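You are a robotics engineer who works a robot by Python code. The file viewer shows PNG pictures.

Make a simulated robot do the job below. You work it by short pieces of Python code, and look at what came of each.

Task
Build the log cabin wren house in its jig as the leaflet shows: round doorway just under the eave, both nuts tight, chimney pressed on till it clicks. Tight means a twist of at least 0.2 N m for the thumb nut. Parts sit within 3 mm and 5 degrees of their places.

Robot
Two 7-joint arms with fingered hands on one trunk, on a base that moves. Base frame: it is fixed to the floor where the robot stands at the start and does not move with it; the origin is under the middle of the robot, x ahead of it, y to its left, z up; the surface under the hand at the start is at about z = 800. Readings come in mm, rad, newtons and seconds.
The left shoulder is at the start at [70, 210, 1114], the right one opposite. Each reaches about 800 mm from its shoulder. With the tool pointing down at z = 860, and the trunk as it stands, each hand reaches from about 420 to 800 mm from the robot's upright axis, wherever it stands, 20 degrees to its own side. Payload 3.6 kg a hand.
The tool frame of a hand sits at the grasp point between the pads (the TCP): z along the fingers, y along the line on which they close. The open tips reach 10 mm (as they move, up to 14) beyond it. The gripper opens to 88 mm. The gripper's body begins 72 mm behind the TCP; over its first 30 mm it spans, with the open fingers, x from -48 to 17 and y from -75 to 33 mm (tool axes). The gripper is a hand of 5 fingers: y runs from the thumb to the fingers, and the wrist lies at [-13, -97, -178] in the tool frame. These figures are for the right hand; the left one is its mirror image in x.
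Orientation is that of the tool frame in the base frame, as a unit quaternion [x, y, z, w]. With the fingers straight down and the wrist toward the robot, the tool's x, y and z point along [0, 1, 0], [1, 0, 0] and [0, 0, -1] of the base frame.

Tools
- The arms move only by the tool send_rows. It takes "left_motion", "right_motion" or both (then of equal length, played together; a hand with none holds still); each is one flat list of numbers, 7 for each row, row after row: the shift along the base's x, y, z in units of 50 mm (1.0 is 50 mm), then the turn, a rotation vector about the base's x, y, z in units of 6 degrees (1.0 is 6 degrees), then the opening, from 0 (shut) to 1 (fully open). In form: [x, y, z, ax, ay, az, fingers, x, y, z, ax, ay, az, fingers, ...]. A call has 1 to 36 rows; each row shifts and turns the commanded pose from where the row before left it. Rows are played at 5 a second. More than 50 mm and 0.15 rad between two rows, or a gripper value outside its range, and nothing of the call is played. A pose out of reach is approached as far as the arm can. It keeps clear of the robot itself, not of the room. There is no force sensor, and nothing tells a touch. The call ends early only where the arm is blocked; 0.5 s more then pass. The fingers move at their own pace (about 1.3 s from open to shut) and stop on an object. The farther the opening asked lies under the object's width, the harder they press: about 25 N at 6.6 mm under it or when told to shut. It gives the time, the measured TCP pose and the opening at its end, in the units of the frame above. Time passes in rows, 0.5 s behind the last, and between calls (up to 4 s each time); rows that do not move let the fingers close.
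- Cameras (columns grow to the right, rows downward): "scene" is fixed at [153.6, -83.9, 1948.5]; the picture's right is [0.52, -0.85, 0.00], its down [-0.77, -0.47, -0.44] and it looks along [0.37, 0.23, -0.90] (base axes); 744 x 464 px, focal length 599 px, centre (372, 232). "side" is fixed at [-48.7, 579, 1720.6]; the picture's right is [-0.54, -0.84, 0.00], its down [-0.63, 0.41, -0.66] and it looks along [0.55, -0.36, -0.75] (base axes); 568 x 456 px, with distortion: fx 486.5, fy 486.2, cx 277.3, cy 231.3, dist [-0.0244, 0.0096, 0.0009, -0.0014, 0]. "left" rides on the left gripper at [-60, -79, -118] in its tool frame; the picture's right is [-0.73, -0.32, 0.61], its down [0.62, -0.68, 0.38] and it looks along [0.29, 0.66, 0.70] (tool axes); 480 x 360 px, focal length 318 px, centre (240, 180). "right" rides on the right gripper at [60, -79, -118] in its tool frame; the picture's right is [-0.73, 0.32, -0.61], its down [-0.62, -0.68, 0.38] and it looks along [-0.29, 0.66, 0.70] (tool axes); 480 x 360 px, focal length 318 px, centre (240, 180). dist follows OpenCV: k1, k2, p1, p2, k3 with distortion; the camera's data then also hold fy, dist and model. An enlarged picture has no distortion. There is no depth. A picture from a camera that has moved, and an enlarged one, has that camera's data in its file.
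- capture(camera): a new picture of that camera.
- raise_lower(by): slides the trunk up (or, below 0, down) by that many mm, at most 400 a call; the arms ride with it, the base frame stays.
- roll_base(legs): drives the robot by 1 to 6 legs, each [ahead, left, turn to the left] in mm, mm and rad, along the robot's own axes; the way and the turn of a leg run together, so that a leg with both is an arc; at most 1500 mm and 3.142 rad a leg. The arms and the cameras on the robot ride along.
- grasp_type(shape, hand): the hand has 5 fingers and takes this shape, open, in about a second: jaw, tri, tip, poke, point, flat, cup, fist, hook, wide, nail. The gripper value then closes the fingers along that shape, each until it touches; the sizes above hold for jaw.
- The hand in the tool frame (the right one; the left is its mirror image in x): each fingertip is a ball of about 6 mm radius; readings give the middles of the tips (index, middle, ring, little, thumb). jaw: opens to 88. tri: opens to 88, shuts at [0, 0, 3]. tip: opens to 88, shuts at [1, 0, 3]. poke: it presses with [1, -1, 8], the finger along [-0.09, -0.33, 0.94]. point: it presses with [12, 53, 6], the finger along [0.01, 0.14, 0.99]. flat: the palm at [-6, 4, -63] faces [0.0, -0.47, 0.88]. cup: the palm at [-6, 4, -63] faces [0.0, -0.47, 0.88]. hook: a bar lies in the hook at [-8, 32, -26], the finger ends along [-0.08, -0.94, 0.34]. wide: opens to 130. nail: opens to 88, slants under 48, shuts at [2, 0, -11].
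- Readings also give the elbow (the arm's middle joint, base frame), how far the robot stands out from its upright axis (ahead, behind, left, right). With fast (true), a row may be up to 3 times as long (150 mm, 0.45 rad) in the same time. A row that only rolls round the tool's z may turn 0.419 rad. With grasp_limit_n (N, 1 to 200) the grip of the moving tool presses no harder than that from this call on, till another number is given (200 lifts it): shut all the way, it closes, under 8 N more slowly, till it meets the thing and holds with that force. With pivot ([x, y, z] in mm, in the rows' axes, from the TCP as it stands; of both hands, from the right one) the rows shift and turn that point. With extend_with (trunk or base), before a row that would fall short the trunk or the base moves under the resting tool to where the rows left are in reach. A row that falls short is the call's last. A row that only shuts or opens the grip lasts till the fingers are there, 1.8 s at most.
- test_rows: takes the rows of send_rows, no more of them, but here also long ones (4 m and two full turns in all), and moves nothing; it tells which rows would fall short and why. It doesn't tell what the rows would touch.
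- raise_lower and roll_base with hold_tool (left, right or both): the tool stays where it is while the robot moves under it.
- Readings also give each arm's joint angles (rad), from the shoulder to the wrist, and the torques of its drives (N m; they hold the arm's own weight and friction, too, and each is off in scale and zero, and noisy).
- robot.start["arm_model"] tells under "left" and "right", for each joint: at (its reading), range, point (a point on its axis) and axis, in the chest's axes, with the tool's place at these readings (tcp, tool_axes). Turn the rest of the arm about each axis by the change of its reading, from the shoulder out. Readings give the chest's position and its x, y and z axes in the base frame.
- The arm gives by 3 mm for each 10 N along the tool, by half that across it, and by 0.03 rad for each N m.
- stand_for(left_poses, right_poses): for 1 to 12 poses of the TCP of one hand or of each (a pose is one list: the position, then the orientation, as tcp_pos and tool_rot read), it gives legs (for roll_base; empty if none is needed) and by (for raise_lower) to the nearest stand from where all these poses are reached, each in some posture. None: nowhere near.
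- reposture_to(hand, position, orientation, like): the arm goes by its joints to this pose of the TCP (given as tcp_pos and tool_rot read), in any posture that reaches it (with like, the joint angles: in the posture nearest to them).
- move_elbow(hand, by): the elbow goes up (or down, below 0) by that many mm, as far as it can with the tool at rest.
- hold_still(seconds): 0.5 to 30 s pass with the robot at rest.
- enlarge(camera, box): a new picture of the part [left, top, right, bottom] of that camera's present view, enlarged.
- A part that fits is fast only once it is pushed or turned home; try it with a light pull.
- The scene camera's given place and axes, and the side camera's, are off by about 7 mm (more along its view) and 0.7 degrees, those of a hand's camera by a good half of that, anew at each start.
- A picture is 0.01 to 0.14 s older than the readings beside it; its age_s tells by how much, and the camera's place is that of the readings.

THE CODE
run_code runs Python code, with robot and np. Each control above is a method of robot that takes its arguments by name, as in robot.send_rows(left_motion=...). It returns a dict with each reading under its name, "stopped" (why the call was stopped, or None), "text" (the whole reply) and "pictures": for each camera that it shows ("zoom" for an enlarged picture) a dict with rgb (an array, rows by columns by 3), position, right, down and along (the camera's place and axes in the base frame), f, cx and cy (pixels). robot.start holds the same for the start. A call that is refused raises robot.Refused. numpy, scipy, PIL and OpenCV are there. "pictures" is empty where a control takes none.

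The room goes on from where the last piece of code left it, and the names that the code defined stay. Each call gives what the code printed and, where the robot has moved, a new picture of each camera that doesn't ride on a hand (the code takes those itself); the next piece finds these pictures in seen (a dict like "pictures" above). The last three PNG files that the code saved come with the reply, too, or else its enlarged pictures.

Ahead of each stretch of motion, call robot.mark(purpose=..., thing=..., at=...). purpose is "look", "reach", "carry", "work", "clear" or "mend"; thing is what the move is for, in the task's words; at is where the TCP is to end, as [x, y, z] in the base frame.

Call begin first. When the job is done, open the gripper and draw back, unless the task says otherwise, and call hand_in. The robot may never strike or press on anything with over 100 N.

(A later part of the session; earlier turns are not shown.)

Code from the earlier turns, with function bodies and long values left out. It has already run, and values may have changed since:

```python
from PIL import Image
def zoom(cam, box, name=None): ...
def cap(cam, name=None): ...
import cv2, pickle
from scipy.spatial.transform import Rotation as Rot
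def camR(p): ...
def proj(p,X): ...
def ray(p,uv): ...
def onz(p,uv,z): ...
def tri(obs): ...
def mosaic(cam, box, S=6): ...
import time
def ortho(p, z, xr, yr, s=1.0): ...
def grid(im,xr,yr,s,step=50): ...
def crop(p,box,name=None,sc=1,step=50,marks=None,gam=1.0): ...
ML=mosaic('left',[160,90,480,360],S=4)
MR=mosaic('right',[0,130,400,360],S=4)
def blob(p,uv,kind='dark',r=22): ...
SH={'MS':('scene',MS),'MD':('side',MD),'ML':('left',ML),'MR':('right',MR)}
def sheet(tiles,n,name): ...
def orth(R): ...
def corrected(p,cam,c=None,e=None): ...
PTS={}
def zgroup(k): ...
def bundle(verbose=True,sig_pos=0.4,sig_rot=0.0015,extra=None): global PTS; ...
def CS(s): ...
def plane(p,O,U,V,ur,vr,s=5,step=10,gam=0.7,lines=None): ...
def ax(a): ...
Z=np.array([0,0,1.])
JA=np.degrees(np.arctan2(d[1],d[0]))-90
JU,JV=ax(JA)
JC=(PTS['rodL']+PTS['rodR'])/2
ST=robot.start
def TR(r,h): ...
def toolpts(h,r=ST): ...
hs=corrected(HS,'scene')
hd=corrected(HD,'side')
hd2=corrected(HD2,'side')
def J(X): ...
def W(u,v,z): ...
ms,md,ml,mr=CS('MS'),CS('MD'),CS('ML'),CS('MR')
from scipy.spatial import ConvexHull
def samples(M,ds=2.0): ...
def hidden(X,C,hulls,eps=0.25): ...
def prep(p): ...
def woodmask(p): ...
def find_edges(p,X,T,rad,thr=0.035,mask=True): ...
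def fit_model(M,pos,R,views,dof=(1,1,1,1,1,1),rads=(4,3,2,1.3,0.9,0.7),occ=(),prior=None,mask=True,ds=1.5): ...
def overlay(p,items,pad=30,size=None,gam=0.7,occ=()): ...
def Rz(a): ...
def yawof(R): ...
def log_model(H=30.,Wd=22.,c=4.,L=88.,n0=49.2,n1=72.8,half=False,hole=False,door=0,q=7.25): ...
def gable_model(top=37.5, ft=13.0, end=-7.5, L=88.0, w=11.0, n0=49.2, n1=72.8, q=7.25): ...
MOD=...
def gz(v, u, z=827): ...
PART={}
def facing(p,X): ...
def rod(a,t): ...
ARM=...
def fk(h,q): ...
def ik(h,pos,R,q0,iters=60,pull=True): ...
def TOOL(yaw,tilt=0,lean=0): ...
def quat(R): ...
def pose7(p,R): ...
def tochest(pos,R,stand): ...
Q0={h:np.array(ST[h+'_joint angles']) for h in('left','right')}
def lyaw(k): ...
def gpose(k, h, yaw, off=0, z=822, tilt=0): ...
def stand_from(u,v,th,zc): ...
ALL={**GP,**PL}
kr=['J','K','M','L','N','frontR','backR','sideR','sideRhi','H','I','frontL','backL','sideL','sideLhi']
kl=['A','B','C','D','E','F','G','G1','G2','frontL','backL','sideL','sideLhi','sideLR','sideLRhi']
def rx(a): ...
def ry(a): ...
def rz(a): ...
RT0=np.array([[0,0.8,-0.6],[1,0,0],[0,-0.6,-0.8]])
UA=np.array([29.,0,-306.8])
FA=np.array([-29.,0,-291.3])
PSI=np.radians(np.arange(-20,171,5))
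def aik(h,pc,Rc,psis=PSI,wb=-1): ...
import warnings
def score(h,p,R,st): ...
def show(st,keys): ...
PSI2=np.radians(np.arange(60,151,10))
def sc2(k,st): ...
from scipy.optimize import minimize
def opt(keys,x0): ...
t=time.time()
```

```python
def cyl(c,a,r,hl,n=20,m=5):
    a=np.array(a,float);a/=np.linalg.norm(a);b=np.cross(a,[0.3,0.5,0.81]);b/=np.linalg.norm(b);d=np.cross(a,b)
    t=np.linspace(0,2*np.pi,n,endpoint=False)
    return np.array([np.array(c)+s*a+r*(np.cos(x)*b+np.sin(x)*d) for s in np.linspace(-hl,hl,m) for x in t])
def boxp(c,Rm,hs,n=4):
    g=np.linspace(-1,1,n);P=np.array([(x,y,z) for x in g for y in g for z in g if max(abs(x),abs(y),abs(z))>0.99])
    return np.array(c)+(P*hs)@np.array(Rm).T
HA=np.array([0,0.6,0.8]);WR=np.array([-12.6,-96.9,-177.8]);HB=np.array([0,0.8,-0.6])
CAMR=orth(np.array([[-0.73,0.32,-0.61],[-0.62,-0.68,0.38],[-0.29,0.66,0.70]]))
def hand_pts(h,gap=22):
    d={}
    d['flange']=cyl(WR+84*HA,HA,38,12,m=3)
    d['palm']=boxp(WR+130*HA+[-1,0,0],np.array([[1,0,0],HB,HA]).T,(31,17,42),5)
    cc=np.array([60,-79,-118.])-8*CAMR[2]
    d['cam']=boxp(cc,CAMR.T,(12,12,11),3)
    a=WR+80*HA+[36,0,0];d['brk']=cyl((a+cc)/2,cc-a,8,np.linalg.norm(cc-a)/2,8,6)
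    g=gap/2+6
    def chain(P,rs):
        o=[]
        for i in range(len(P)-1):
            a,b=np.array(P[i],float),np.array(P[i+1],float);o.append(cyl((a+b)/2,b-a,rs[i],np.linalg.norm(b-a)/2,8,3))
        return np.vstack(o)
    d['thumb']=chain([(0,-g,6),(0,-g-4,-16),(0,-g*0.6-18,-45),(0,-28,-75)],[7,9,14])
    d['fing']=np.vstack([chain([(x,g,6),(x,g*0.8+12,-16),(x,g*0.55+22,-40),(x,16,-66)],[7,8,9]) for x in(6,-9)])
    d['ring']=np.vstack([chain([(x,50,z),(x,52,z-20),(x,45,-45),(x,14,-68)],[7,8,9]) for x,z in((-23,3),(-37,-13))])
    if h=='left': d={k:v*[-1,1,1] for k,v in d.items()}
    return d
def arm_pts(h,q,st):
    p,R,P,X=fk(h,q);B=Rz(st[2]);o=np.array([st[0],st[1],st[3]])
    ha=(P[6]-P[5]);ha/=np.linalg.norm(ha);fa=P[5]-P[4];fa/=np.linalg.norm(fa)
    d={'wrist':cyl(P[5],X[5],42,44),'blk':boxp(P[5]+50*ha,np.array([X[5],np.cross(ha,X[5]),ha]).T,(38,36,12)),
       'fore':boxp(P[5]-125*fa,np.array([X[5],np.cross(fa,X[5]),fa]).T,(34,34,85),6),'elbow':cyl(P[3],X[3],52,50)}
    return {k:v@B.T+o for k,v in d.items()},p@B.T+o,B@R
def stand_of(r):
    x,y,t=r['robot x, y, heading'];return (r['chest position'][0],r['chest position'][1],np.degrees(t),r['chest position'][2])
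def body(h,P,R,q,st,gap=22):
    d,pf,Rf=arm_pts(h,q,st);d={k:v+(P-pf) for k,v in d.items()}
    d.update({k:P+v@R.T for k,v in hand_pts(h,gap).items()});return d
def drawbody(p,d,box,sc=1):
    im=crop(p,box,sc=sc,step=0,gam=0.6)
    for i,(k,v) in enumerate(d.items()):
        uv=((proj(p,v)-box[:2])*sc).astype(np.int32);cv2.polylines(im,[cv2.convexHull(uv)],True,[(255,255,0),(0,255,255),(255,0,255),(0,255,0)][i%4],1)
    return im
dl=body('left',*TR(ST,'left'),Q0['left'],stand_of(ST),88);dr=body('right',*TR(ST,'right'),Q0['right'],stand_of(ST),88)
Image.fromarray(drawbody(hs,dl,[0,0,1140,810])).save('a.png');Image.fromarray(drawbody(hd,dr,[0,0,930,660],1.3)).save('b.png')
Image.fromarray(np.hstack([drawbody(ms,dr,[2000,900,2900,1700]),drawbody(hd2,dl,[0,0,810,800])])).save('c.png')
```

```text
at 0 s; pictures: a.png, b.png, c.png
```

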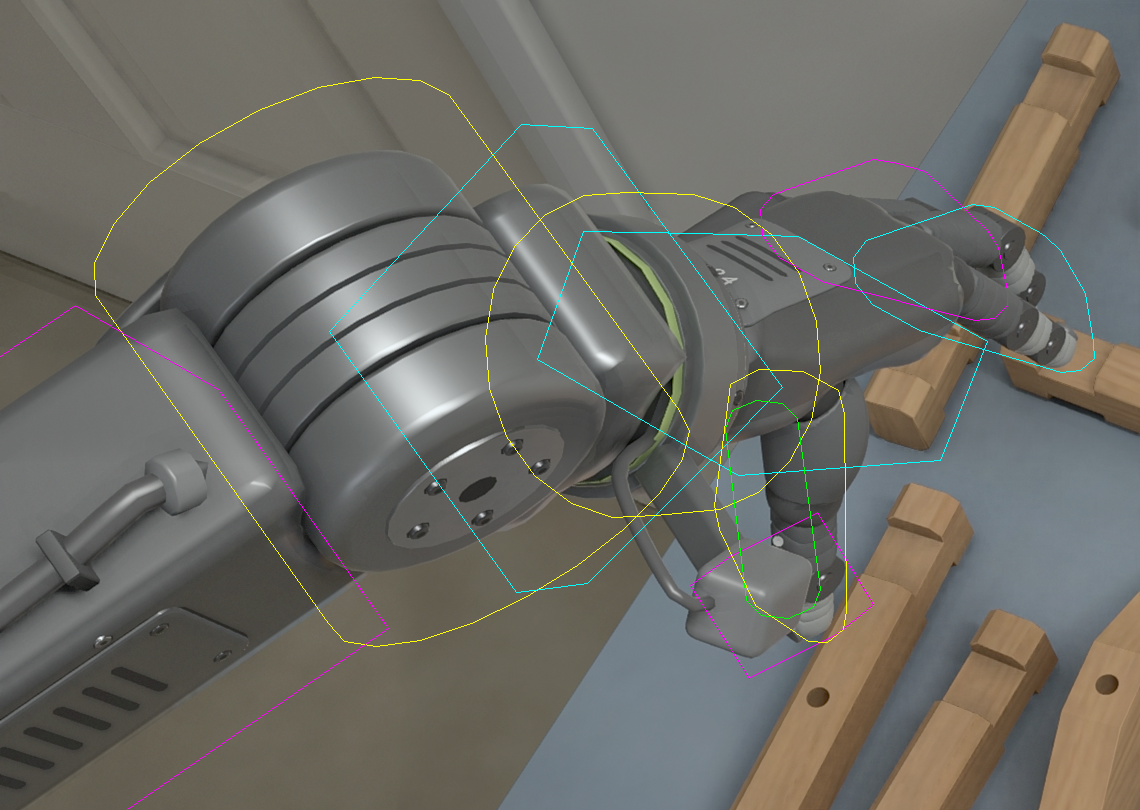

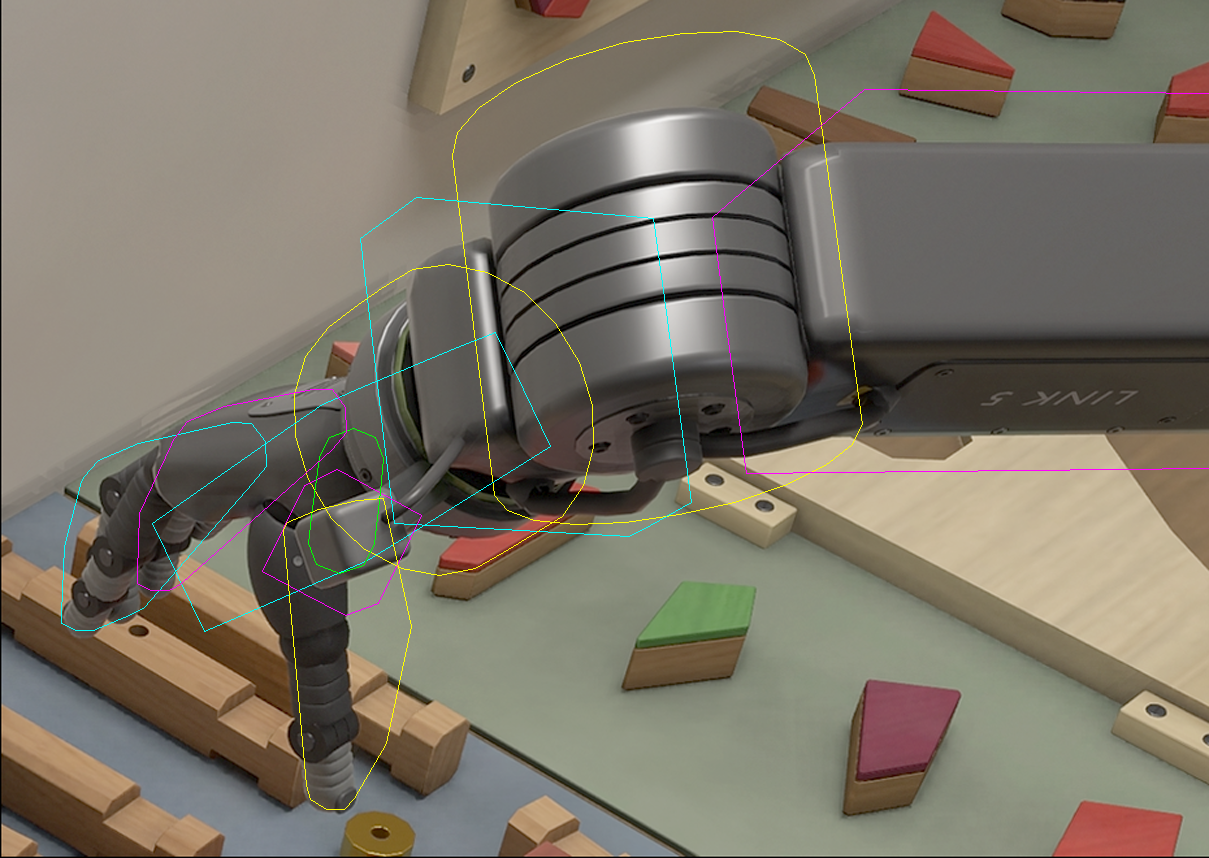

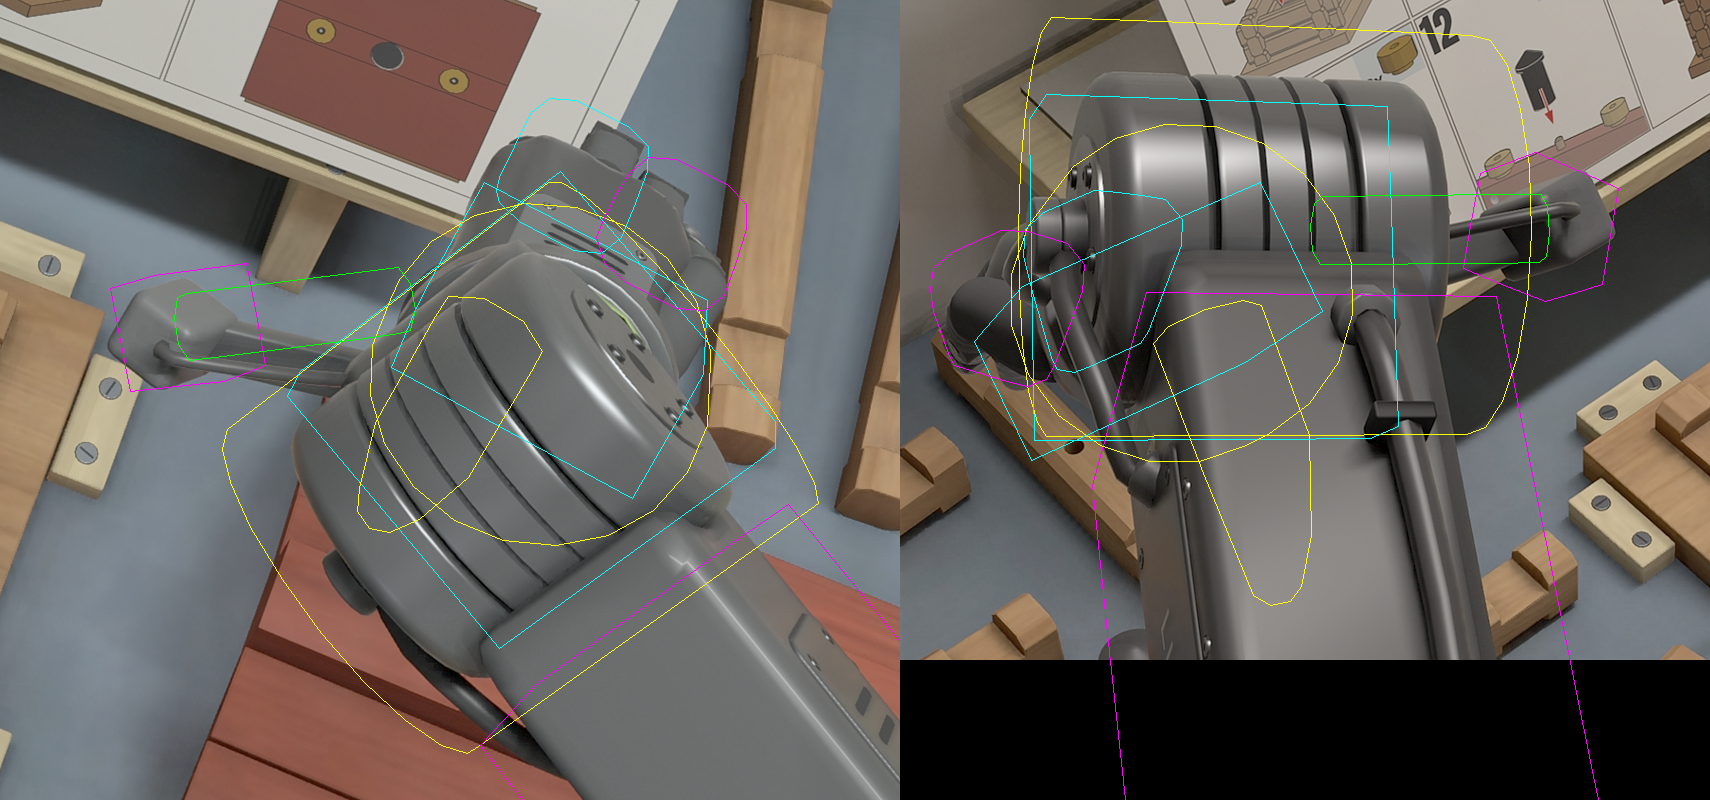

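```python
from scipy.spatial.transform import Slerp
CMD={h:list(TR(ST,h))+[1.0] for h in('left','right')}
LAST={'r':ST}
def note(r,hands=()):
    LAST['r']=r
    if r.get('stopped'): print('STOPPED',r['stopped'])
    return r
def state(h,r=None):
    r=r or LAST['r'];P,R=TR(r,h);e=Rot.from_matrix(R@CMD[h][1].T).as_rotvec()
    q=np.array(r[h+'_joint angles']);lo,hi=ARM[h]['rng'].T
    print(h,'t',r['time_s'],'tcpJ',J(P).round(1),'err',(Rz(JA).T@(P-CMD[h][0])).round(1),'rot',np.degrees(Rz(JA).T@e).round(2),'gap',r[h+'_finger_gap'],'q',q.round(2),'marg %.2f'%np.minimum(q-lo,hi-q).min(),'elbowJ',J(np.array(r[h+'_elbow'])).round(0),'chest z',r['chest position'][2])
def plan(h,wps,start=None,acc=16.,vend=None):
    """wps: list of dict(p,R,g,v,b); returns poses per row."""
    p,R,g=start or CMD[h];P=[np.array(p,float)];Rs=[R];G=[g];V=[0];B=[0]
    for w in wps:
        P.append(np.array(w.get('p',P[-1]),float));Rs.append(w.get('R',Rs[-1]));G.append(w.get('g',G[-1]));V.append(w.get('v',46));B.append(w.get('b',0))
    n=len(P);P=np.array(P);sl=Slerp(np.arange(n),Rot.from_matrix(np.array(Rs)))
    L=np.linalg.norm(np.diff(P,axis=0),axis=1)
    s=np.linspace(0,n-1,(n-1)*400+1);X=np.stack([np.interp(s,np.arange(n),P[:,k]) for k in range(3)],1)
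    for i in range(1,n-1):
        if B[i]>0 and L[i-1]>1e-6 and L[i]>1e-6:
            a=min(B[i]/L[i-1],0.5);b=min(B[i]/L[i],0.5);m=(s>=i-a)&(s<=i+b)
            t=np.where(s[m]<i,(s[m]-i+a)/(2*a),0.5+(s[m]-i)/(2*b))[:,None]
            X[m]=(1-t)**2*(P[i]+(P[i-1]-P[i])*a)+2*t*(1-t)*P[i]+t**2*(P[i]+(P[i+1]-P[i])*b)
    Rr=sl(s);gg=np.interp(s,np.arange(n),G)
    dl=np.linalg.norm(np.diff(X,axis=0),axis=1);dr=(Rr[1:]*Rr[:-1].inv()).magnitude()
    ds=np.maximum(np.maximum(dl,dr*46/0.142),1e-6)
    vm=np.array(V,float)[np.minimum(np.floor(s[:-1]+1e-9).astype(int)+1,n-1)];v=np.append(np.minimum(vm,np.append(vm[:1],vm[:-1])),0.);v[0]=0
    for i in range(1,n-1):
        if B[i]==0 and L[i-1]>1e-6 and L[i]>1e-6 and (P[i]-P[i-1])@(P[i+1]-P[i])/(L[i-1]*L[i])<0.9: v[i*400]=min(v[i*400],4)
    for i in range(1,len(v)): v[i]=min(v[i],np.sqrt(v[i-1]**2+2*acc*ds[i-1]))
    for i in range(len(v)-2,-1,-1): v[i]=min(v[i],np.sqrt(v[i+1]**2+2*acc*ds[i]))
    T=np.append(0,np.cumsum(2*ds/(v[1:]+v[:-1]+1e-9)));N=max(1,int(np.ceil(T[-1]-0.05)))
    si=np.interp(np.linspace(0,T[-1],N+1)[1:],T,s).clip(0,n-1)
    return [(np.array([np.interp(x,s,X[:,k]) for k in range(3)]),sl(x).as_matrix(),float(np.interp(x,s,gg))) for x in si]
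def torows(h,poses,start=None):
    p,R,g=start or CMD[h];rows=[]
    for p2,R2,g2 in poses:
        rows+=list((p2-p)/50)+list(np.degrees(Rot.from_matrix(R2@R.T).as_rotvec())/6)+[min(1,max(0,g2))];p,R=p2,R2
    return [float(x) for x in rows]
def test(h,poses):
    r=robot.test_rows(**{h+'_motion':torows(h,poses[:36] if len(poses)<=36 else [poses[int(i)] for i in np.linspace(0,len(poses)-1,36)])});return r['text'].split('\n'+h+' fingertips')[0]
def play(plans,**kw):
    n=max(len(v) for v in plans.values());plans={h:list(v)+[v[-1]]*(n-len(v)) for h,v in plans.items()}
    k=int(np.ceil(n/36));cuts=[int(round(i*n/k)) for i in range(k+1)]
    for a,b in zip(cuts[:-1],cuts[1:]):
        r=note(robot.send_rows(**{h+'_motion':torows(h,v[a:b]) for h,v in plans.items()},**kw))
        for h,v in plans.items(): CMD[h]=list(v[b-1])
        if r['stopped']: print(r['text']);break
    for h in plans: state(h)
    return r
def mark(pu,th,at): robot.mark(purpose=pu,thing=th,at=[float(x) for x in at])
gH=gpose('H','left',0,-13,z=818.5,tilt=5)
mark('reach','back wall log, first course',gH[0])
r=note(robot.grasp_type(shape='tri',hand='left'));print(r['text'])
```

```text
time_s: 0.9
left_tcp_pos: [429.1, 398.0, 1107.8]
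left_tool_rot: [0.707, 0.707, -0.001, 0.0]
left_finger_gap: 86.2
left_shape: tri
left_fingertips: [[-6.7, 49.6, 1.8], [7.3, 49.6, 2.9], [20.9, -6.3, -43.5], [30.6, -6.4, -46.5], [0.9, -50.0, 0.9]]
left_joint angles: [0.375, 1.962, -0.049, 2.007, 1.798, -1.119, 0.428]
left_joint torques: [4.46, 7.4, 7.79, -1.88, -0.15, 0.72, -0.02]
left_elbow: [54.8, 494.9, 1231.6]
right_tcp_pos: [555.5, -117.7, 1034.8]
right_tool_rot: [0.707, 0.707, -0.001, 0.0]
right_finger_gap: 87.5
right_shape: jaw
right_fingertips: [[4.8, 49.0, 1.7], [-8.5, 49.6, 2.9], [-22.7, 49.7, -1.0], [-36.4, 48.0, -15.9], [0.1, -50.1, 0.7]]
right_joint angles: [1.82, 0.7, -1.571, 1.848, -1.936, 1.414, -1.963]
right_joint torques: [8.93, -1.53, 8.83, -2.06, -0.48, -0.32, -0.1]
right_elbow: [316.0, -385.6, 1179.3]
trunk travel left (down, up): [-650.0, 290.0]
robot x, y, heading: [1.3, 1.5, -0.001]
stands out: [620.0, 267.0, 569.0, 446.0]
chest position: [2.2, 1.6, 1114.7]
chest axes: [[1.0, 0.0, -0.0022], [0.0, 1.0, -0.0008], [0.0022, 0.0008, 1.0]]
at 1 s; pictures: scene, side
```

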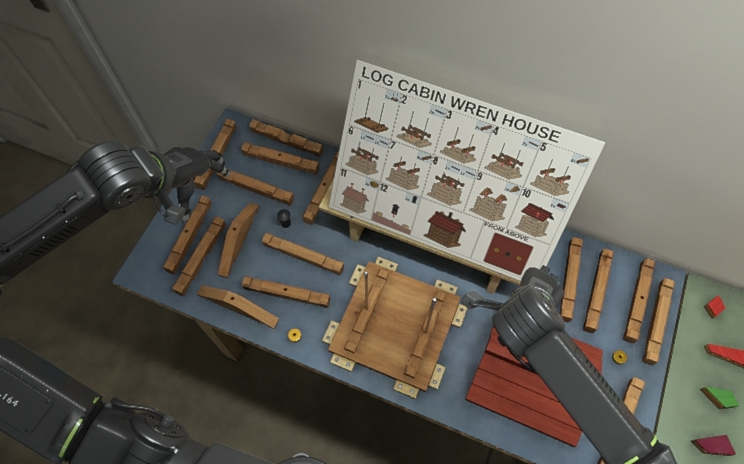

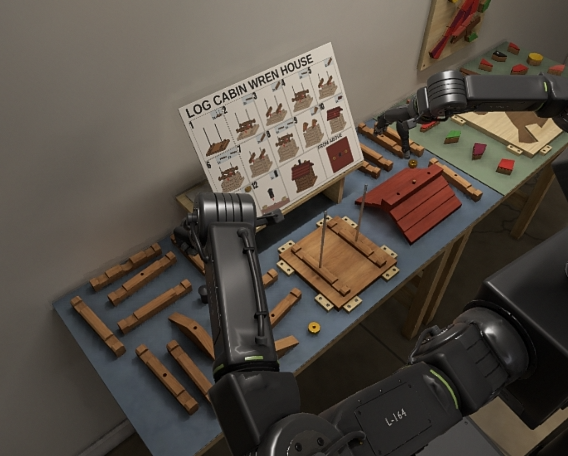

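```python
def hand_pts(h,gap=22):
    d={}
    d['flange']=cyl(WR+70*HA,HA,33,10,m=3)
    pa=np.array([0,0.86,0.51]);d['palm']=boxp([-14,-12,-90],np.array([[1,0,0],[0,0.51,-0.86],pa]).T,(31,15,42),5)
    cc=np.array([60,-79,-118.])-8*CAMR[2]
    d['cam']=boxp(cc,CAMR.T,(11,11,11),3)
    a=np.array([18,-76,-134.]);d['brk']=cyl((a+cc)/2,cc-a,8,np.linalg.norm(cc-a)/2,8,6)
    g=gap/2+6
    def chain(P,rs):
        o=[]
        for i in range(len(P)-1):
            a,b=np.array(P[i],float),np.array(P[i+1],float);o.append(cyl((a+b)/2,b-a,rs[i],np.linalg.norm(b-a)/2,8,3))
        return np.vstack(o)
    d['thumb']=chain([(0,-g,6),(0,-g*0.85-7,-16),(0,-g*0.45-21,-45),(0,-32,-75)],[7,9,14])
    d['fing']=np.vstack([chain([(x,g,6),(x,g*0.8+10,-16),(x,g*0.55+18,-40),(x,20,-66)],[7,8,9]) for x in(7,-7)])
    d['ring']=np.vstack([chain([(x,-6,-44),(x,22,-36),(x,22,-68)],[8,9]) for x in(-22,-36)])
    if h=='left': d={k:v*[-1,1,1] for k,v in d.items()}
    return d
def arm_pts(h,q,st):
    p,R,P,X=fk(h,q);B=Rz(st[2]);o=np.array([st[0],st[1],st[3]])
    ha=(P[6]-P[5]);ha/=np.linalg.norm(ha);fa=P[5]-P[4];fa/=np.linalg.norm(fa)
    d={'wrist':cyl(P[5],X[5],34,36),'blk':boxp(P[5]+45*ha,np.array([X[5],np.cross(ha,X[5]),ha]).T,(29,29,12)),
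       'fore':boxp(P[5]-120*fa,np.array([X[5],np.cross(fa,X[5]),fa]).T,(28,28,88),6),'elbow':cyl(P[3],X[3],46,44)}
    return {k:v@B.T+o for k,v in d.items()},p@B.T+o,B@R
gH=gpose('H','left',0,-13,z=817,tilt=5)
ps=plan('left',[dict(p=gH[0]+[0,0,130],R=gH[1],g=0.5,b=60),dict(p=gH[0]+[0,0,40],v=35)])
print(len(ps),test('left',ps))
mark('reach','back wall log, first course',gH[0]+[0,0,40])
r=play({'left':ps})
pl=cap('left','a.png')
```

```text
10 every row is in reach
left t 3.8 tcpJ [ 62.6 217.  859.5] err [-0.6 -1.7  2.5] rot [-0.04 -0.04 -0.01] gap 43.1 q [-0.93  2.19  0.45  2.1   0.64 -0.77  1.76] marg 0.22 elbowJ [-192.  417. 1208.] chest z 1113.7
at 4 s; pictures: scene, side, a.png
```

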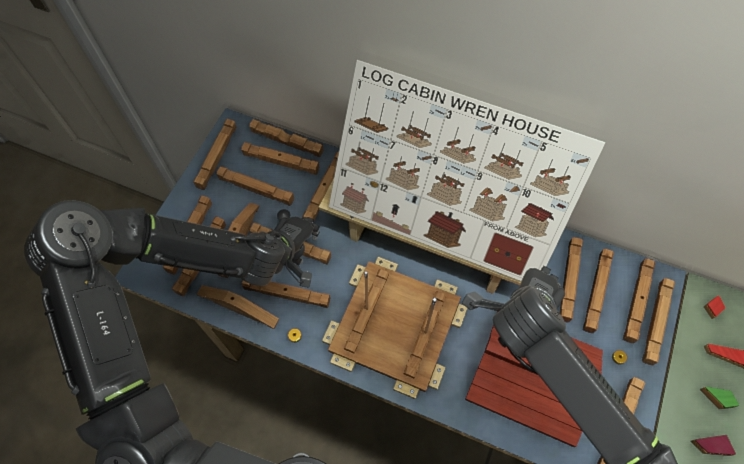

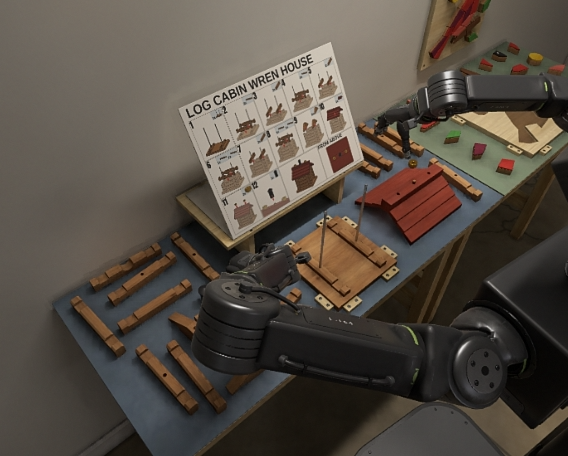

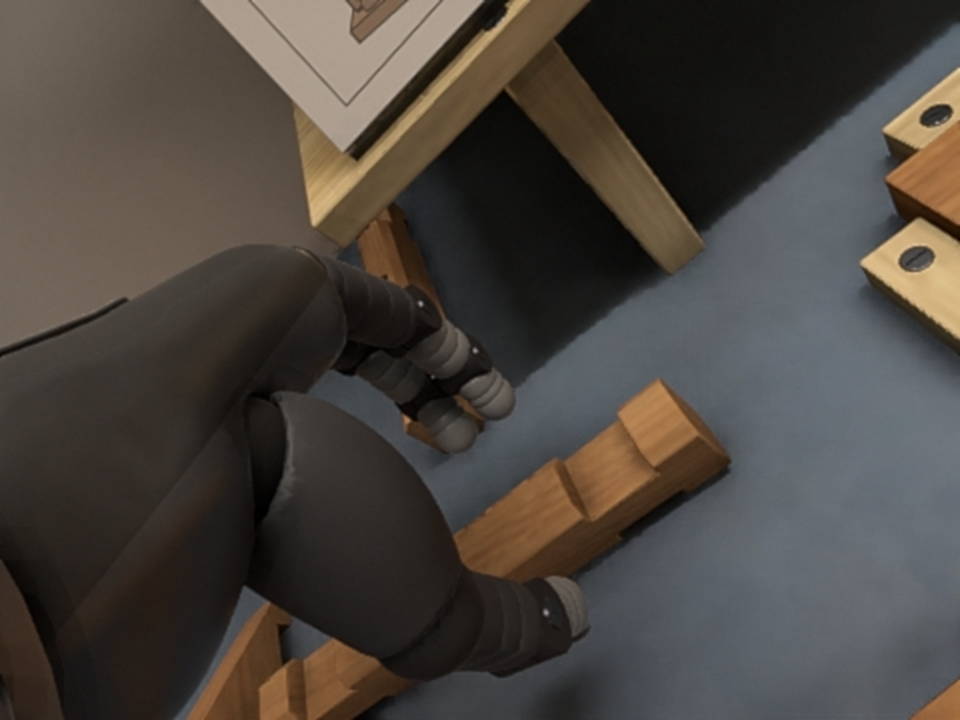

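```python
def shot(h,name,box=None,S=3):
    r=robot.capture(camera=h);base=r['pictures'][h]
    if box is None: box=[0,0,480,360]
    tw,th=int(480/S),int(360/S);f=base['f']*S
    Wd=int((box[2]-box[0])*S);H=int((box[3]-box[1])*S)
    M=dict(position=np.array(base['position']),right=base['right'],down=base['down'],along=base['along'],f=f,cx=(base['cx']-box[0])*S,cy=(base['cy']-box[1])*S)
    A=np.array([[S,0,M['cx']-0.5-S*(base['cx']-0.5)],[0,S,M['cy']-0.5-S*(base['cy']-0.5)]])
    ref=cv2.warpAffine(base['rgb'].astype(np.float32),A,(Wd,H),flags=cv2.INTER_CUBIC,borderMode=cv2.BORDER_REPLICATE)
    img=ref*1e-3;wt=np.full((H,Wd),1e-3,np.float32)
    for y in np.linspace(box[1],max(box[1],box[3]-th),int(np.ceil((box[3]-box[1]-th)/(th-4)))+1):
        for x in np.linspace(box[0],max(box[0],box[2]-tw),int(np.ceil((box[2]-box[0]-tw)/(tw-4)))+1):
            x0=int(min(x,480-tw));y0=int(min(y,360-th));p=zoom(h,[x0,y0,x0+tw,y0+th]);s=f/p['f']
            A=np.array([[s,0,M['cx']-0.5-s*(p['cx']-0.5)],[0,s,M['cy']-0.5-s*(p['cy']-0.5)]])
            hh,w=p['rgb'].shape[:2]
            ww=np.minimum(np.minimum(np.minimum(np.arange(w)+1,w-np.arange(w))[None,:],np.minimum(np.arange(hh)+1,hh-np.arange(hh))[:,None]),12).astype(np.float32)
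            wi=cv2.warpAffine(ww,A,(Wd,H));t=cv2.warpAffine(p['rgb'].astype(np.float32),A,(Wd,H),flags=cv2.INTER_CUBIC,borderMode=cv2.BORDER_REPLICATE)
            m=wi>1;t*=ref[m].mean(0)/t[m].mean(0)
            img+=t*wi[...,None];wt+=wi
    M['rgb']=np.clip(img/wt[...,None],0,255).astype(np.uint8);SH[name]=(h,M);RD[name]={k:v for k,v in r.items() if k!='pictures'}
    return M
RD={}
r=robot.capture(camera='left');print(r.keys());print(r['text'][:600])
t=time.time();M=shot('left','L1',[100,0,480,360]);print(time.time()-t)
for nm,rr,pp in(('start',ST,ML),('now',LAST['r'],M)):
    P,R=TR(rr,'left');print(nm,R.T@(pp['position']-P),(camR(pp)@R).round(3))
P,R=TR(ST,'right');print(R.T@(MR['position']-P),(camR(MR)@R).round(3))
p=CS('L1')
Image.fromarray(overlay(p,[(MOD[PART[k]['m']],PART[k]['pos'],PART[k]['R']) for k in('H','E','G1')]+[(MOD['half'],W(0,61,815),Rz(JA))],pad=2000,size=(1140,1080))).save('a.png')
```

```text
dict_keys(['stopped', 'text', 'taken', 'pictures'])
taken
11.863606452941895
start [ -59.329  -80.371 -120.67 ] [[-0.727 -0.324  0.606]
 [ 0.623 -0.681  0.384]
 [ 0.288  0.657  0.697]]
now [ -57.926  -81.258 -117.744] [[-0.726 -0.324  0.606]
 [ 0.624 -0.681  0.384]
 [ 0.288  0.657  0.697]]
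[  59.364  -77.364 -115.907] [[-0.725  0.323 -0.609]
 [-0.624 -0.682  0.381]
 [-0.292  0.656  0.696]]
at 4 s; pictures: a.png
```

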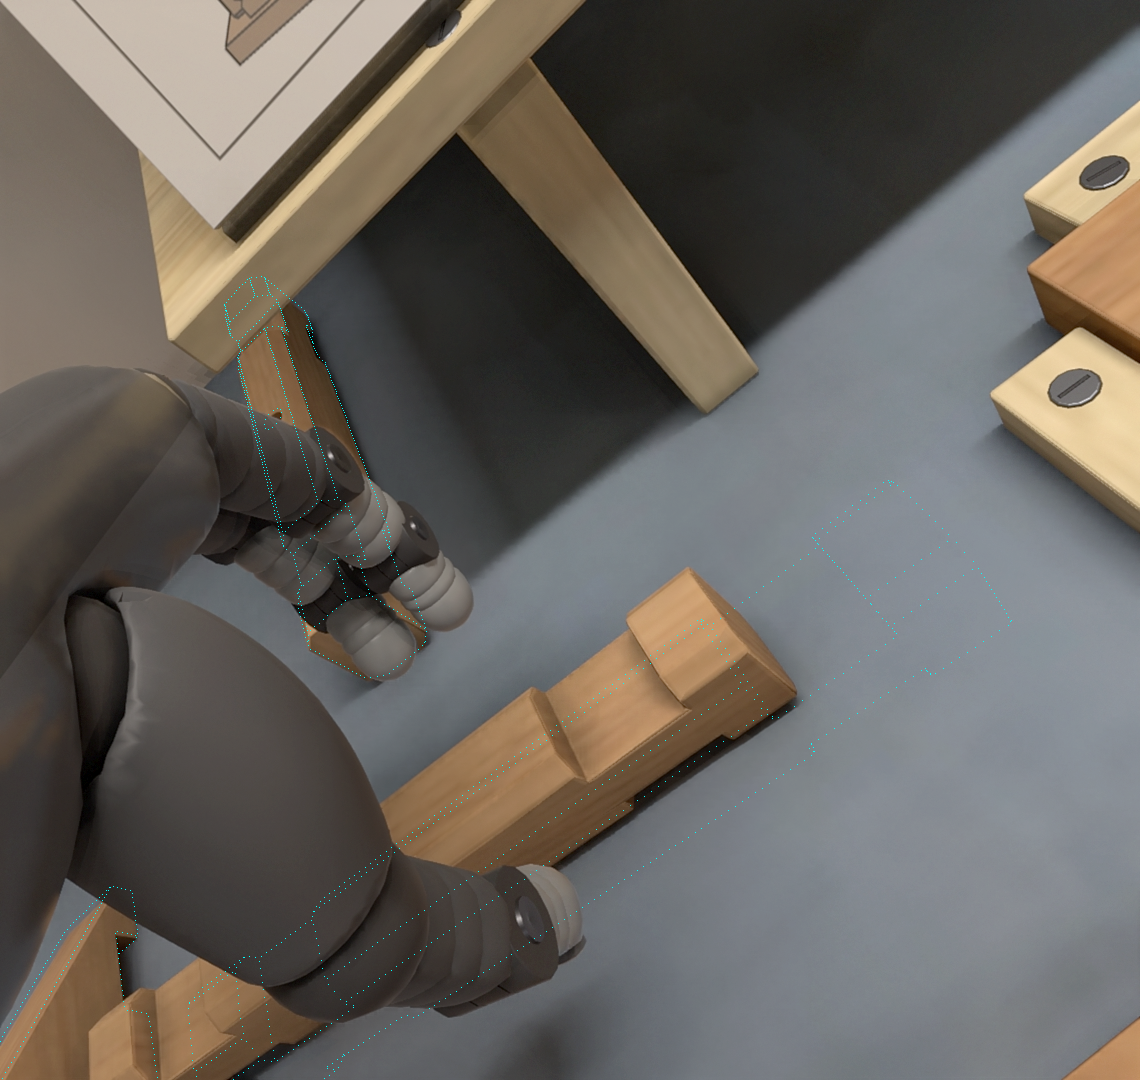

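```python
p=zoom('scene',[230,190,354,310]); p=corrected(p,'scene')
a=plane(p,JC+820*Z,-JV,JU,(-400,-100),(-110,170),2.6,50);b=plane(ms,JC+820*Z,-JV,JU,(-400,-100),(-110,170),2.6,50)
Image.fromarray(np.hstack([b,a])).save('a.png')
p2=zoom('side',[190,220,330,340]);crop(p2,[0,0,568,453],'b.png',sc=2,gam=0.6)
print(LAST['r']['text'])
print(np.round(np.array(torows('left',ps,start=list(TR(ST,'left'))+[1])).reshape(-1,7),2))
```

```text
time_s: 3.8
left_tcp_pos: [516.4, 289.3, 859.5]
left_tool_rot: [0.653, 0.756, 0.033, 0.029]
left_finger_gap: 43.1
left_shape: tri
left_fingertips: [[-7.6, 28.2, 3.2], [7.7, 26.9, 2.6], [20.9, -6.7, -46.0], [31.3, -6.4, -51.7], [0.2, -28.9, 3.1]]
left_joint angles: [-0.927, 2.194, 0.449, 2.096, 0.639, -0.773, 1.759]
left_joint torques: [11.21, 3.4, 6.79, -0.84, -0.28, -0.01, -0.03]
left_elbow: [235.5, 450.2, 1207.9]
right_tcp_pos: [555.0, -120.0, 1033.7]
right_tool_rot: [0.707, 0.707, -0.001, 0.0]
right_finger_gap: 87.5
right_shape: jaw
right_fingertips: [[4.8, 49.0, 1.7], [-8.5, 49.6, 2.9], [-22.7, 49.7, -1.0], [-36.4, 48.0, -15.9], [0.1, -50.1, 0.7]]
right_joint angles: [1.82, 0.703, -1.571, 1.854, -1.936, 1.414, -1.962]
right_joint torques: [8.96, -1.94, 8.73, -1.86, -0.47, -0.28, -0.12]
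right_elbow: [314.0, -386.2, 1177.4]
left joints allow a turn about the tool's z of: [2.443, -1.222]
trunk travel left (down, up): [-650.0, 290.0]
robot x, y, heading: [1.3, 1.5, -0.001]
stands out: [620.0, 267.0, 532.0, 447.0]
chest position: [4.0, -0.3, 1113.7]
chest axes: [[1.0, 0.0, -0.0029], [0.0, 1.0, -0.0005], [0.0029, 0.0005, 1.0]]
[[ 0.06 -0.08 -0.11  0.   -0.03  0.05  0.98]
 [ 0.19 -0.23 -0.34  0.01 -0.09  0.15  0.93]
 [ 0.31 -0.38 -0.57  0.01 -0.15  0.25  0.84]
 [ 0.37 -0.45 -0.68  0.01 -0.18  0.29  0.73]
 [ 0.37 -0.45 -0.68  0.01 -0.18  0.29  0.63]
 [ 0.29 -0.36 -0.71  0.01 -0.19  0.31  0.52]
 [ 0.14 -0.17 -0.65  0.   -0.03  0.05  0.5 ]
 [ 0.02 -0.03 -0.67  0.    0.    0.    0.5 ]
 [ 0.    0.   -0.45  0.    0.    0.    0.5 ]
 [ 0.    0.   -0.15  0.    0.    0.    0.5 ]]
at 4 s; pictures: a.png, b.png
```

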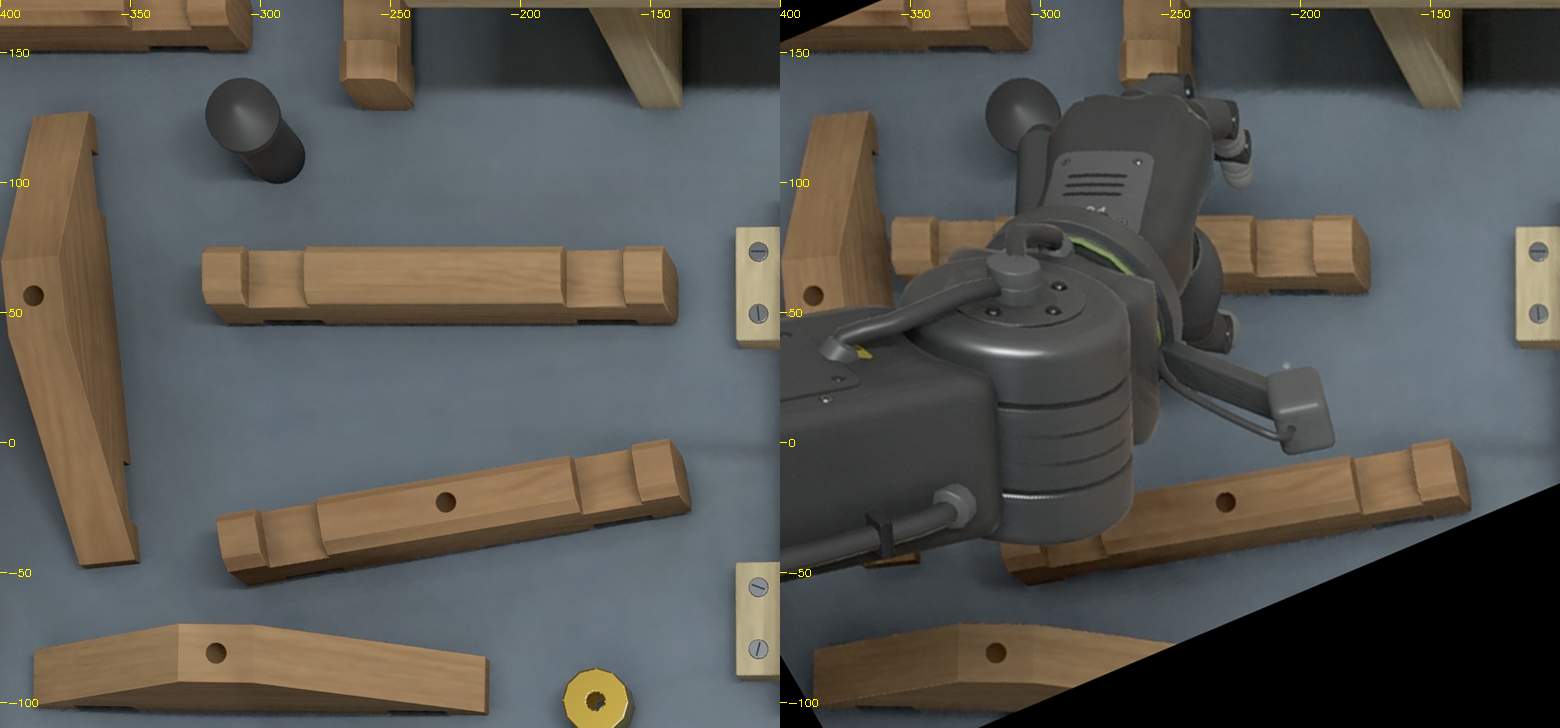

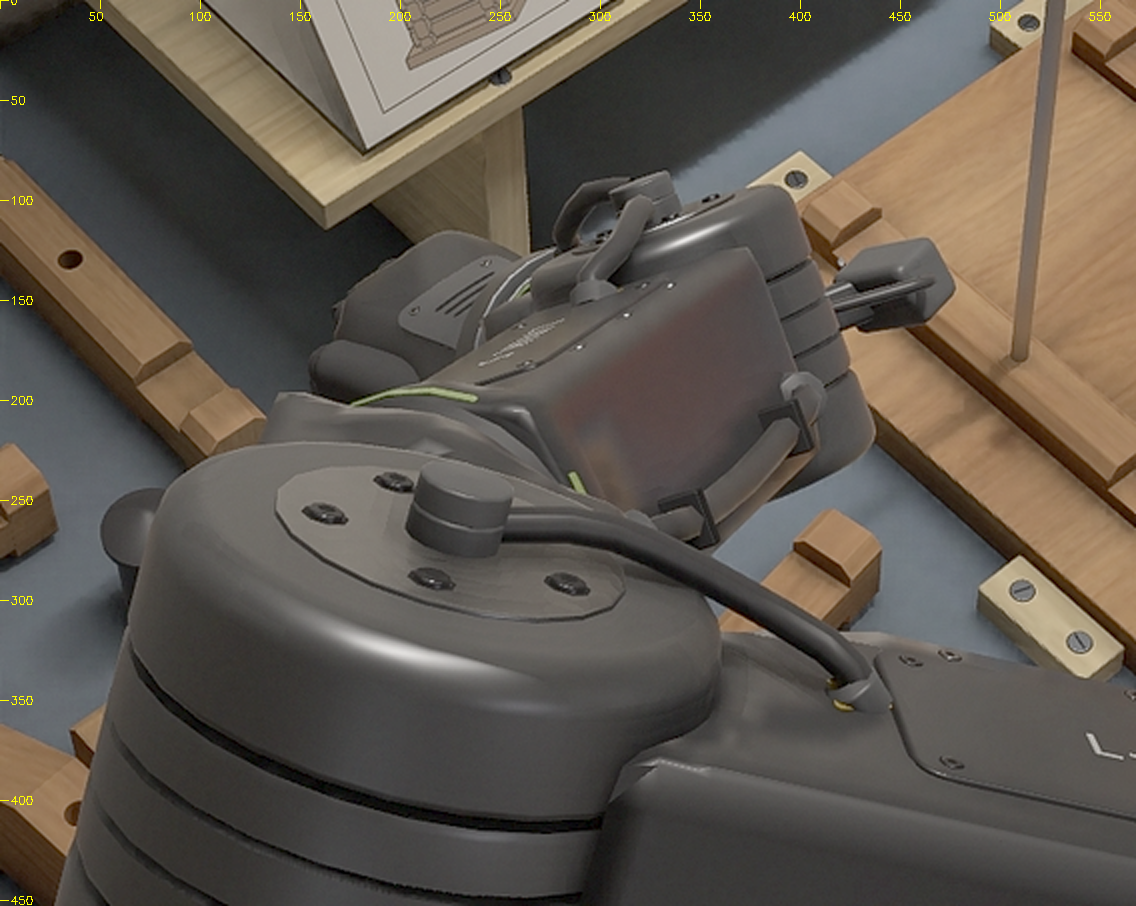

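```python
def xf(M,pos,R):
    return dict(E=M['E']@R.T+pos,H=[np.hstack([h[:,:3]@R.T,(h[:,3]-(h[:,:3]@R.T)@pos)[:,None]]) for h in M['H']],V=[v@R.T+pos for v in M.get('V',[])])
def merge(Ms): return dict(E=np.vstack([m['E'] for m in Ms]),H=sum([m['H'] for m in Ms],[]),V=sum([m.get('V',[]) for m in Ms],[]))
def box_model(c,hs):
    V=np.array([(x,y,z) for x in(-1,1) for y in(-1,1) for z in(-1,1)])*hs+c
    E=[(V[i],V[j]) for i in range(8) for j in range(i) if (np.abs(V[i]-V[j])>1e-6).sum()==1]
    return dict(E=np.array(E,float),H=[ConvexHull(V).equations],V=[V])
def handhulls(h,P,R,gap,grow=0):
    out=[]
    for k,v in hand_pts(h,gap).items():
        if k in('cam','brk'): continue
        parts=np.array_split(v,{'thumb':3,'fing':6,'ring':4}.get(k,1))
        for pt in parts:
            eq=ConvexHull(P+pt@R.T).equations;eq[:,3]-=grow;out.append(eq)
    return out
for k in sorted(PTS):
    if k[0]=='s': print(k,J(PTS[k]).round(1),end='; ')
print()
for PZ in(814.5,815,815.5):
  for hw in(98,98.5,99):
    Mj=merge([xf(MOD['half'],np.array([0,s*61,0.]),np.eye(3)) for s in(1,-1)]+[box_model(np.array([0,0,-9.]),np.array([hw,hw,9]))])
    if PZ==815: 
        pos,R,info=fit_model(Mj,W(0,0,815),Rz(JA),[ms,md],dof=(1,1,1,0,0,1),rads=(2,1.3,0.9,0.7),ds=3);print(hw,J(pos),yawof(R),info)
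pos,R,info=fit_model(MOD['plain'],W(75,266,812),Rz(JA-90),[p],dof=(1,1,0,0,0,1),rads=(3,2,1.3,0.9,0.7));print(J(pos),yawof(R)-JA,info)
PART['H'].update(pos=pos,R=R)
pL=CS('L1');hh=handhulls('left',*TR(LAST['r'],'left'),43)
pos2,R2,info=fit_model(MOD['plain'],pos,R,[pL],rads=(4,3,2,1.3,0.9,0.7),occ=hh);print(J(pos2),Rot.from_matrix(R2@R.T).as_rotvec()*57.3,info)
Image.fromarray(overlay(pL,[(MOD['plain'],pos2,R2)],pad=200,size=(1140,900),occ=hh)).save('a.png')
```

```text
s1 [110.2  77.2 809.3]; s10 [-110.2  -53.1  809.3]; s11 [-110.2   53.1  809.3]; s12 [-110.2   77.2  809.3]; s13 [-77.2 110.2 809.3]; s14 [-53.1 110.2 809.3]; s15 [ 53.1 110.2 809.3]; s16 [ 77.1 110.2 809.3]; s2 [110.2  53.1 809.3]; s3 [110.1 -53.1 809.3]; s4 [110.1 -77.1 809.3]; s5 [  77.  -110.2  809.3]; s6 [  53.  -110.1  809.3]; s7 [ -53.2 -110.1  809.3]; s8 [ -77.2 -110.1  809.3]; s9 [-110.2  -77.1  809.3]; 
98 [ -0.514   0.099 814.929] 8.36472994626585 {'n': [863, 899], 'med': 0.195}
98.5 [ -0.187   0.101 815.001] 8.370000576918525 {'n': [833, 907], 'med': 0.181}
99 [ -0.831   0.179 815.151] 8.37226663748434 {'n': [875, 957], 'med': 0.272}
[ 74.713 266.298 812.   ] -89.7832275116413 {'n': [377], 'med': 0.171}
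[ 74.311 266.987 811.209] [ 0.119 -0.7    0.049] {'n': [394], 'med': 0.126}
at 4 s; pictures: a.png
```

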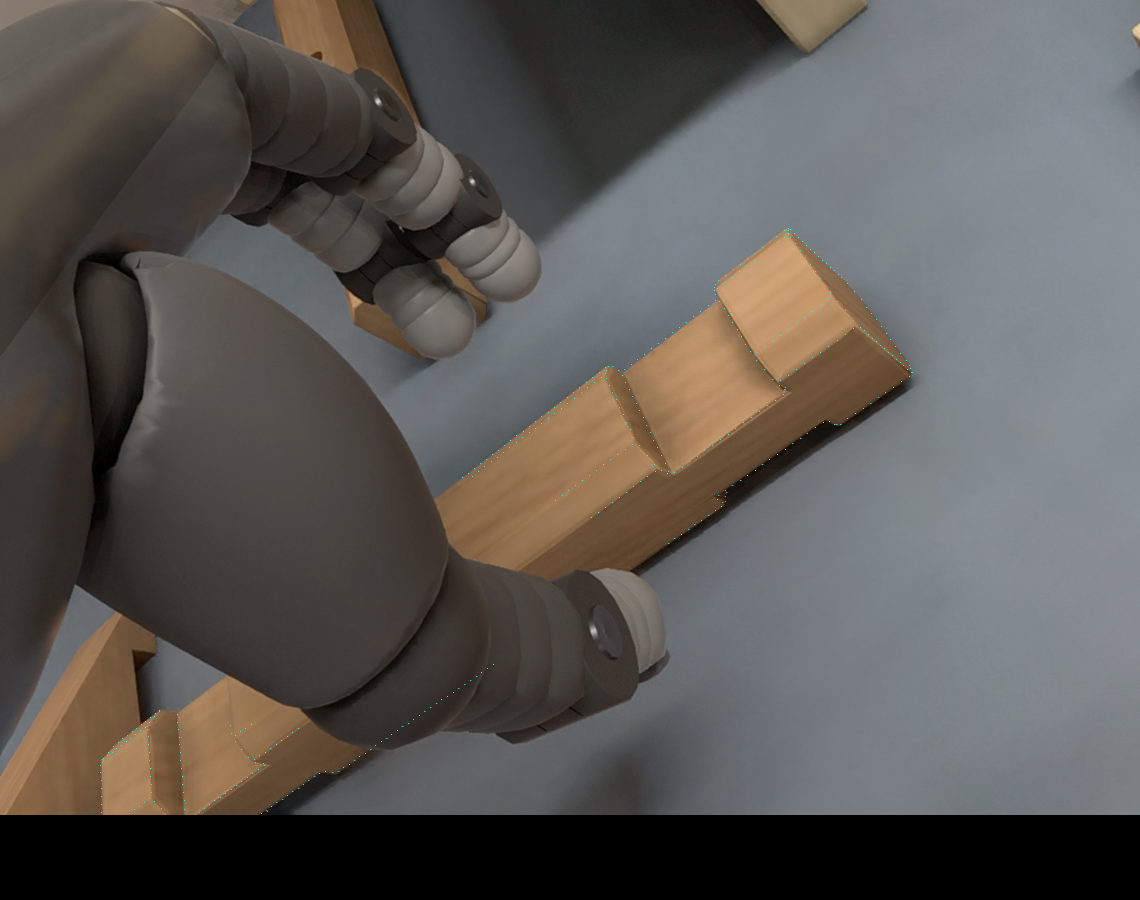

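```python
def close(h,g=0.0,**kw):
    return play({h:[(CMD[h][0],CMD[h][1],g)]},**kw)
gH=gpose('H','left',lyaw('H')+90,-14,z=817,tilt=5)
ps=plan('left',[dict(p=gH[0]+[0,0,32],R=gH[1],g=0.5,b=14,v=30),dict(p=gH[0],v=16)],acc=12)
mark('reach','back wall log, first course',gH[0])
r=play({'left':ps+[(gH[0],gH[1],0.5),(gH[0],gH[1],0.0)]})
print(r['left_fingertips'])
```

```text
left t 7.0 tcpJ [ 74.3 251.5 817.9] err [-0.4 -0.8  0.9] rot [-0.04 -0.04 -0.23] gap 16.3 q [-1.03  2.16  0.42  1.98  0.52 -0.67  1.78] marg 0.13 elbowJ [-190.  426. 1183.] chest z 1111.9
[[-5.8, 14.2, 3.0], [9.4, 13.0, 3.3], [20.4, -6.3, -48.1], [30.8, -6.2, -53.6], [0.3, -15.2, 1.5]]
at 7 s; pictures: scene, side
```

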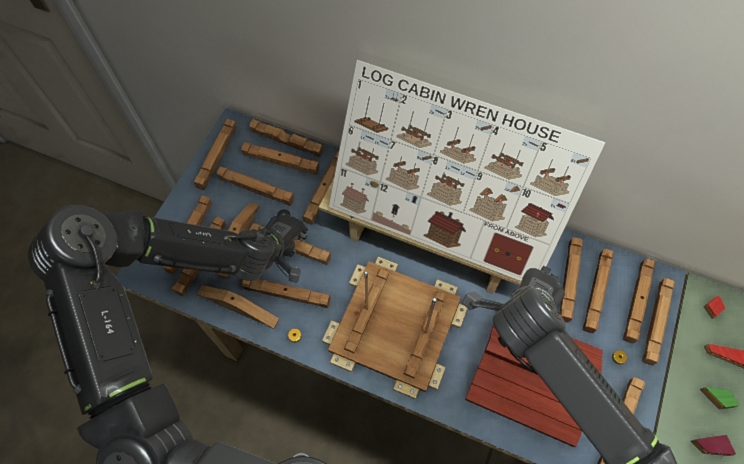

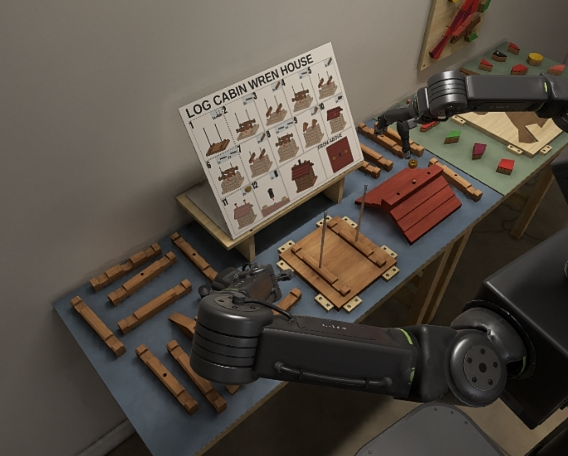

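```python
shot('left','L2',[110,110,420,360]);pL=CS('L2');hh=handhulls('left',*TR(LAST['r'],'left'),18)
pos2,R2,info=fit_model(MOD['plain'],PART['H']['pos'],PART['H']['R'],[pL],rads=(4,3,2,1.3,0.9,0.7),occ=hh);print(J(pos2),Rot.from_matrix(R2@PART['H']['R'].T).as_rotvec()*57.3,info)
P,R=TR(LAST['r'],'left');tips=P+np.array(LAST['r']['left_fingertips'])@R.T
a=crop(pL,[0,0,930,750],step=0,gam=0.7,marks=proj(pL,tips[[0,1,4]]))
Image.fromarray(np.hstack([a,overlay(pL,[(MOD['plain'],pos2,R2)],pad=200,size=(930,750),occ=hh)])).save('a.png')
Rb=TOOL(0,5)
ps=plan('left',[dict(p=CMD['left'][0]+[0,0,70],b=40),dict(p=W(61,170,985),R=Rb,b=60),dict(p=W(61,-14,985),b=35),dict(p=W(61,-14,865))])
print(len(ps),test('left',ps))
st=stand_of(LAST['r'])
for z in(985,865,840):
    ss=aik('left',*tochest(W(61,-14,z),Rb,st))
    print(z,[(round(np.degrees(s[1])),round(s[0],2),'b1' if s[2][1]>1.57 else 'b2') for s in ss if s[0]>0])
```

```text
[ 74.084 265.995 812.444] [-0.013 -0.865  0.104] {'n': [402], 'med': 0.134}
14 left hand would fall short: row 10, 11, 12, 13 (row 10: joint 1, 2 at its end (1 is at the shoulder); short by 29.0 mm and 0.0 rad; another posture of the arm reaches the last pose; with extend_with the robot looks for a place from which the rows are in reach)
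985 [(105, np.float64(0.01), 'b2'), (110, np.float64(0.08), 'b2'), (115, np.float64(0.14), 'b2'), (120, np.float64(0.21), 'b2'), (125, np.float64(0.28), 'b2'), (130, np.float64(0.35), 'b2'), (135, np.float64(0.28), 'b2'), (140, np.float64(0.21), 'b2'), (145, np.float64(0.15), 'b2'), (150, np.float64(0.09), 'b2'), (155, np.float64(0.03), 'b2')]
865 [(95, np.float64(0.01), 'b2'), (100, np.float64(0.06), 'b2'), (105, np.float64(0.11), 'b2'), (110, np.float64(0.16), 'b2'), (115, np.float64(0.21), 'b2'), (120, np.float64(0.27), 'b2'), (125, np.float64(0.32), 'b2'), (130, np.float64(0.25), 'b2'), (135, np.float64(0.18), 'b2'), (140, np.float64(0.12), 'b2'), (145, np.float64(0.06), 'b2'), (150, np.float64(0.0), 'b2')]
840 [(95, np.float64(0.04), 'b2'), (100, np.float64(0.08), 'b2'), (105, np.float64(0.13), 'b2'), (110, np.float64(0.18), 'b2'), (115, np.float64(0.23), 'b2'), (120, np.float64(0.28), 'b2'), (125, np.float64(0.3), 'b2'), (130, np.float64(0.23), 'b2'), (135, np.float64(0.16), 'b2'), (140, np.float64(0.1), 'b2'), (145, np.float64(0.04), 'b2')]
at 7 s; pictures: scene, side, a.png
```

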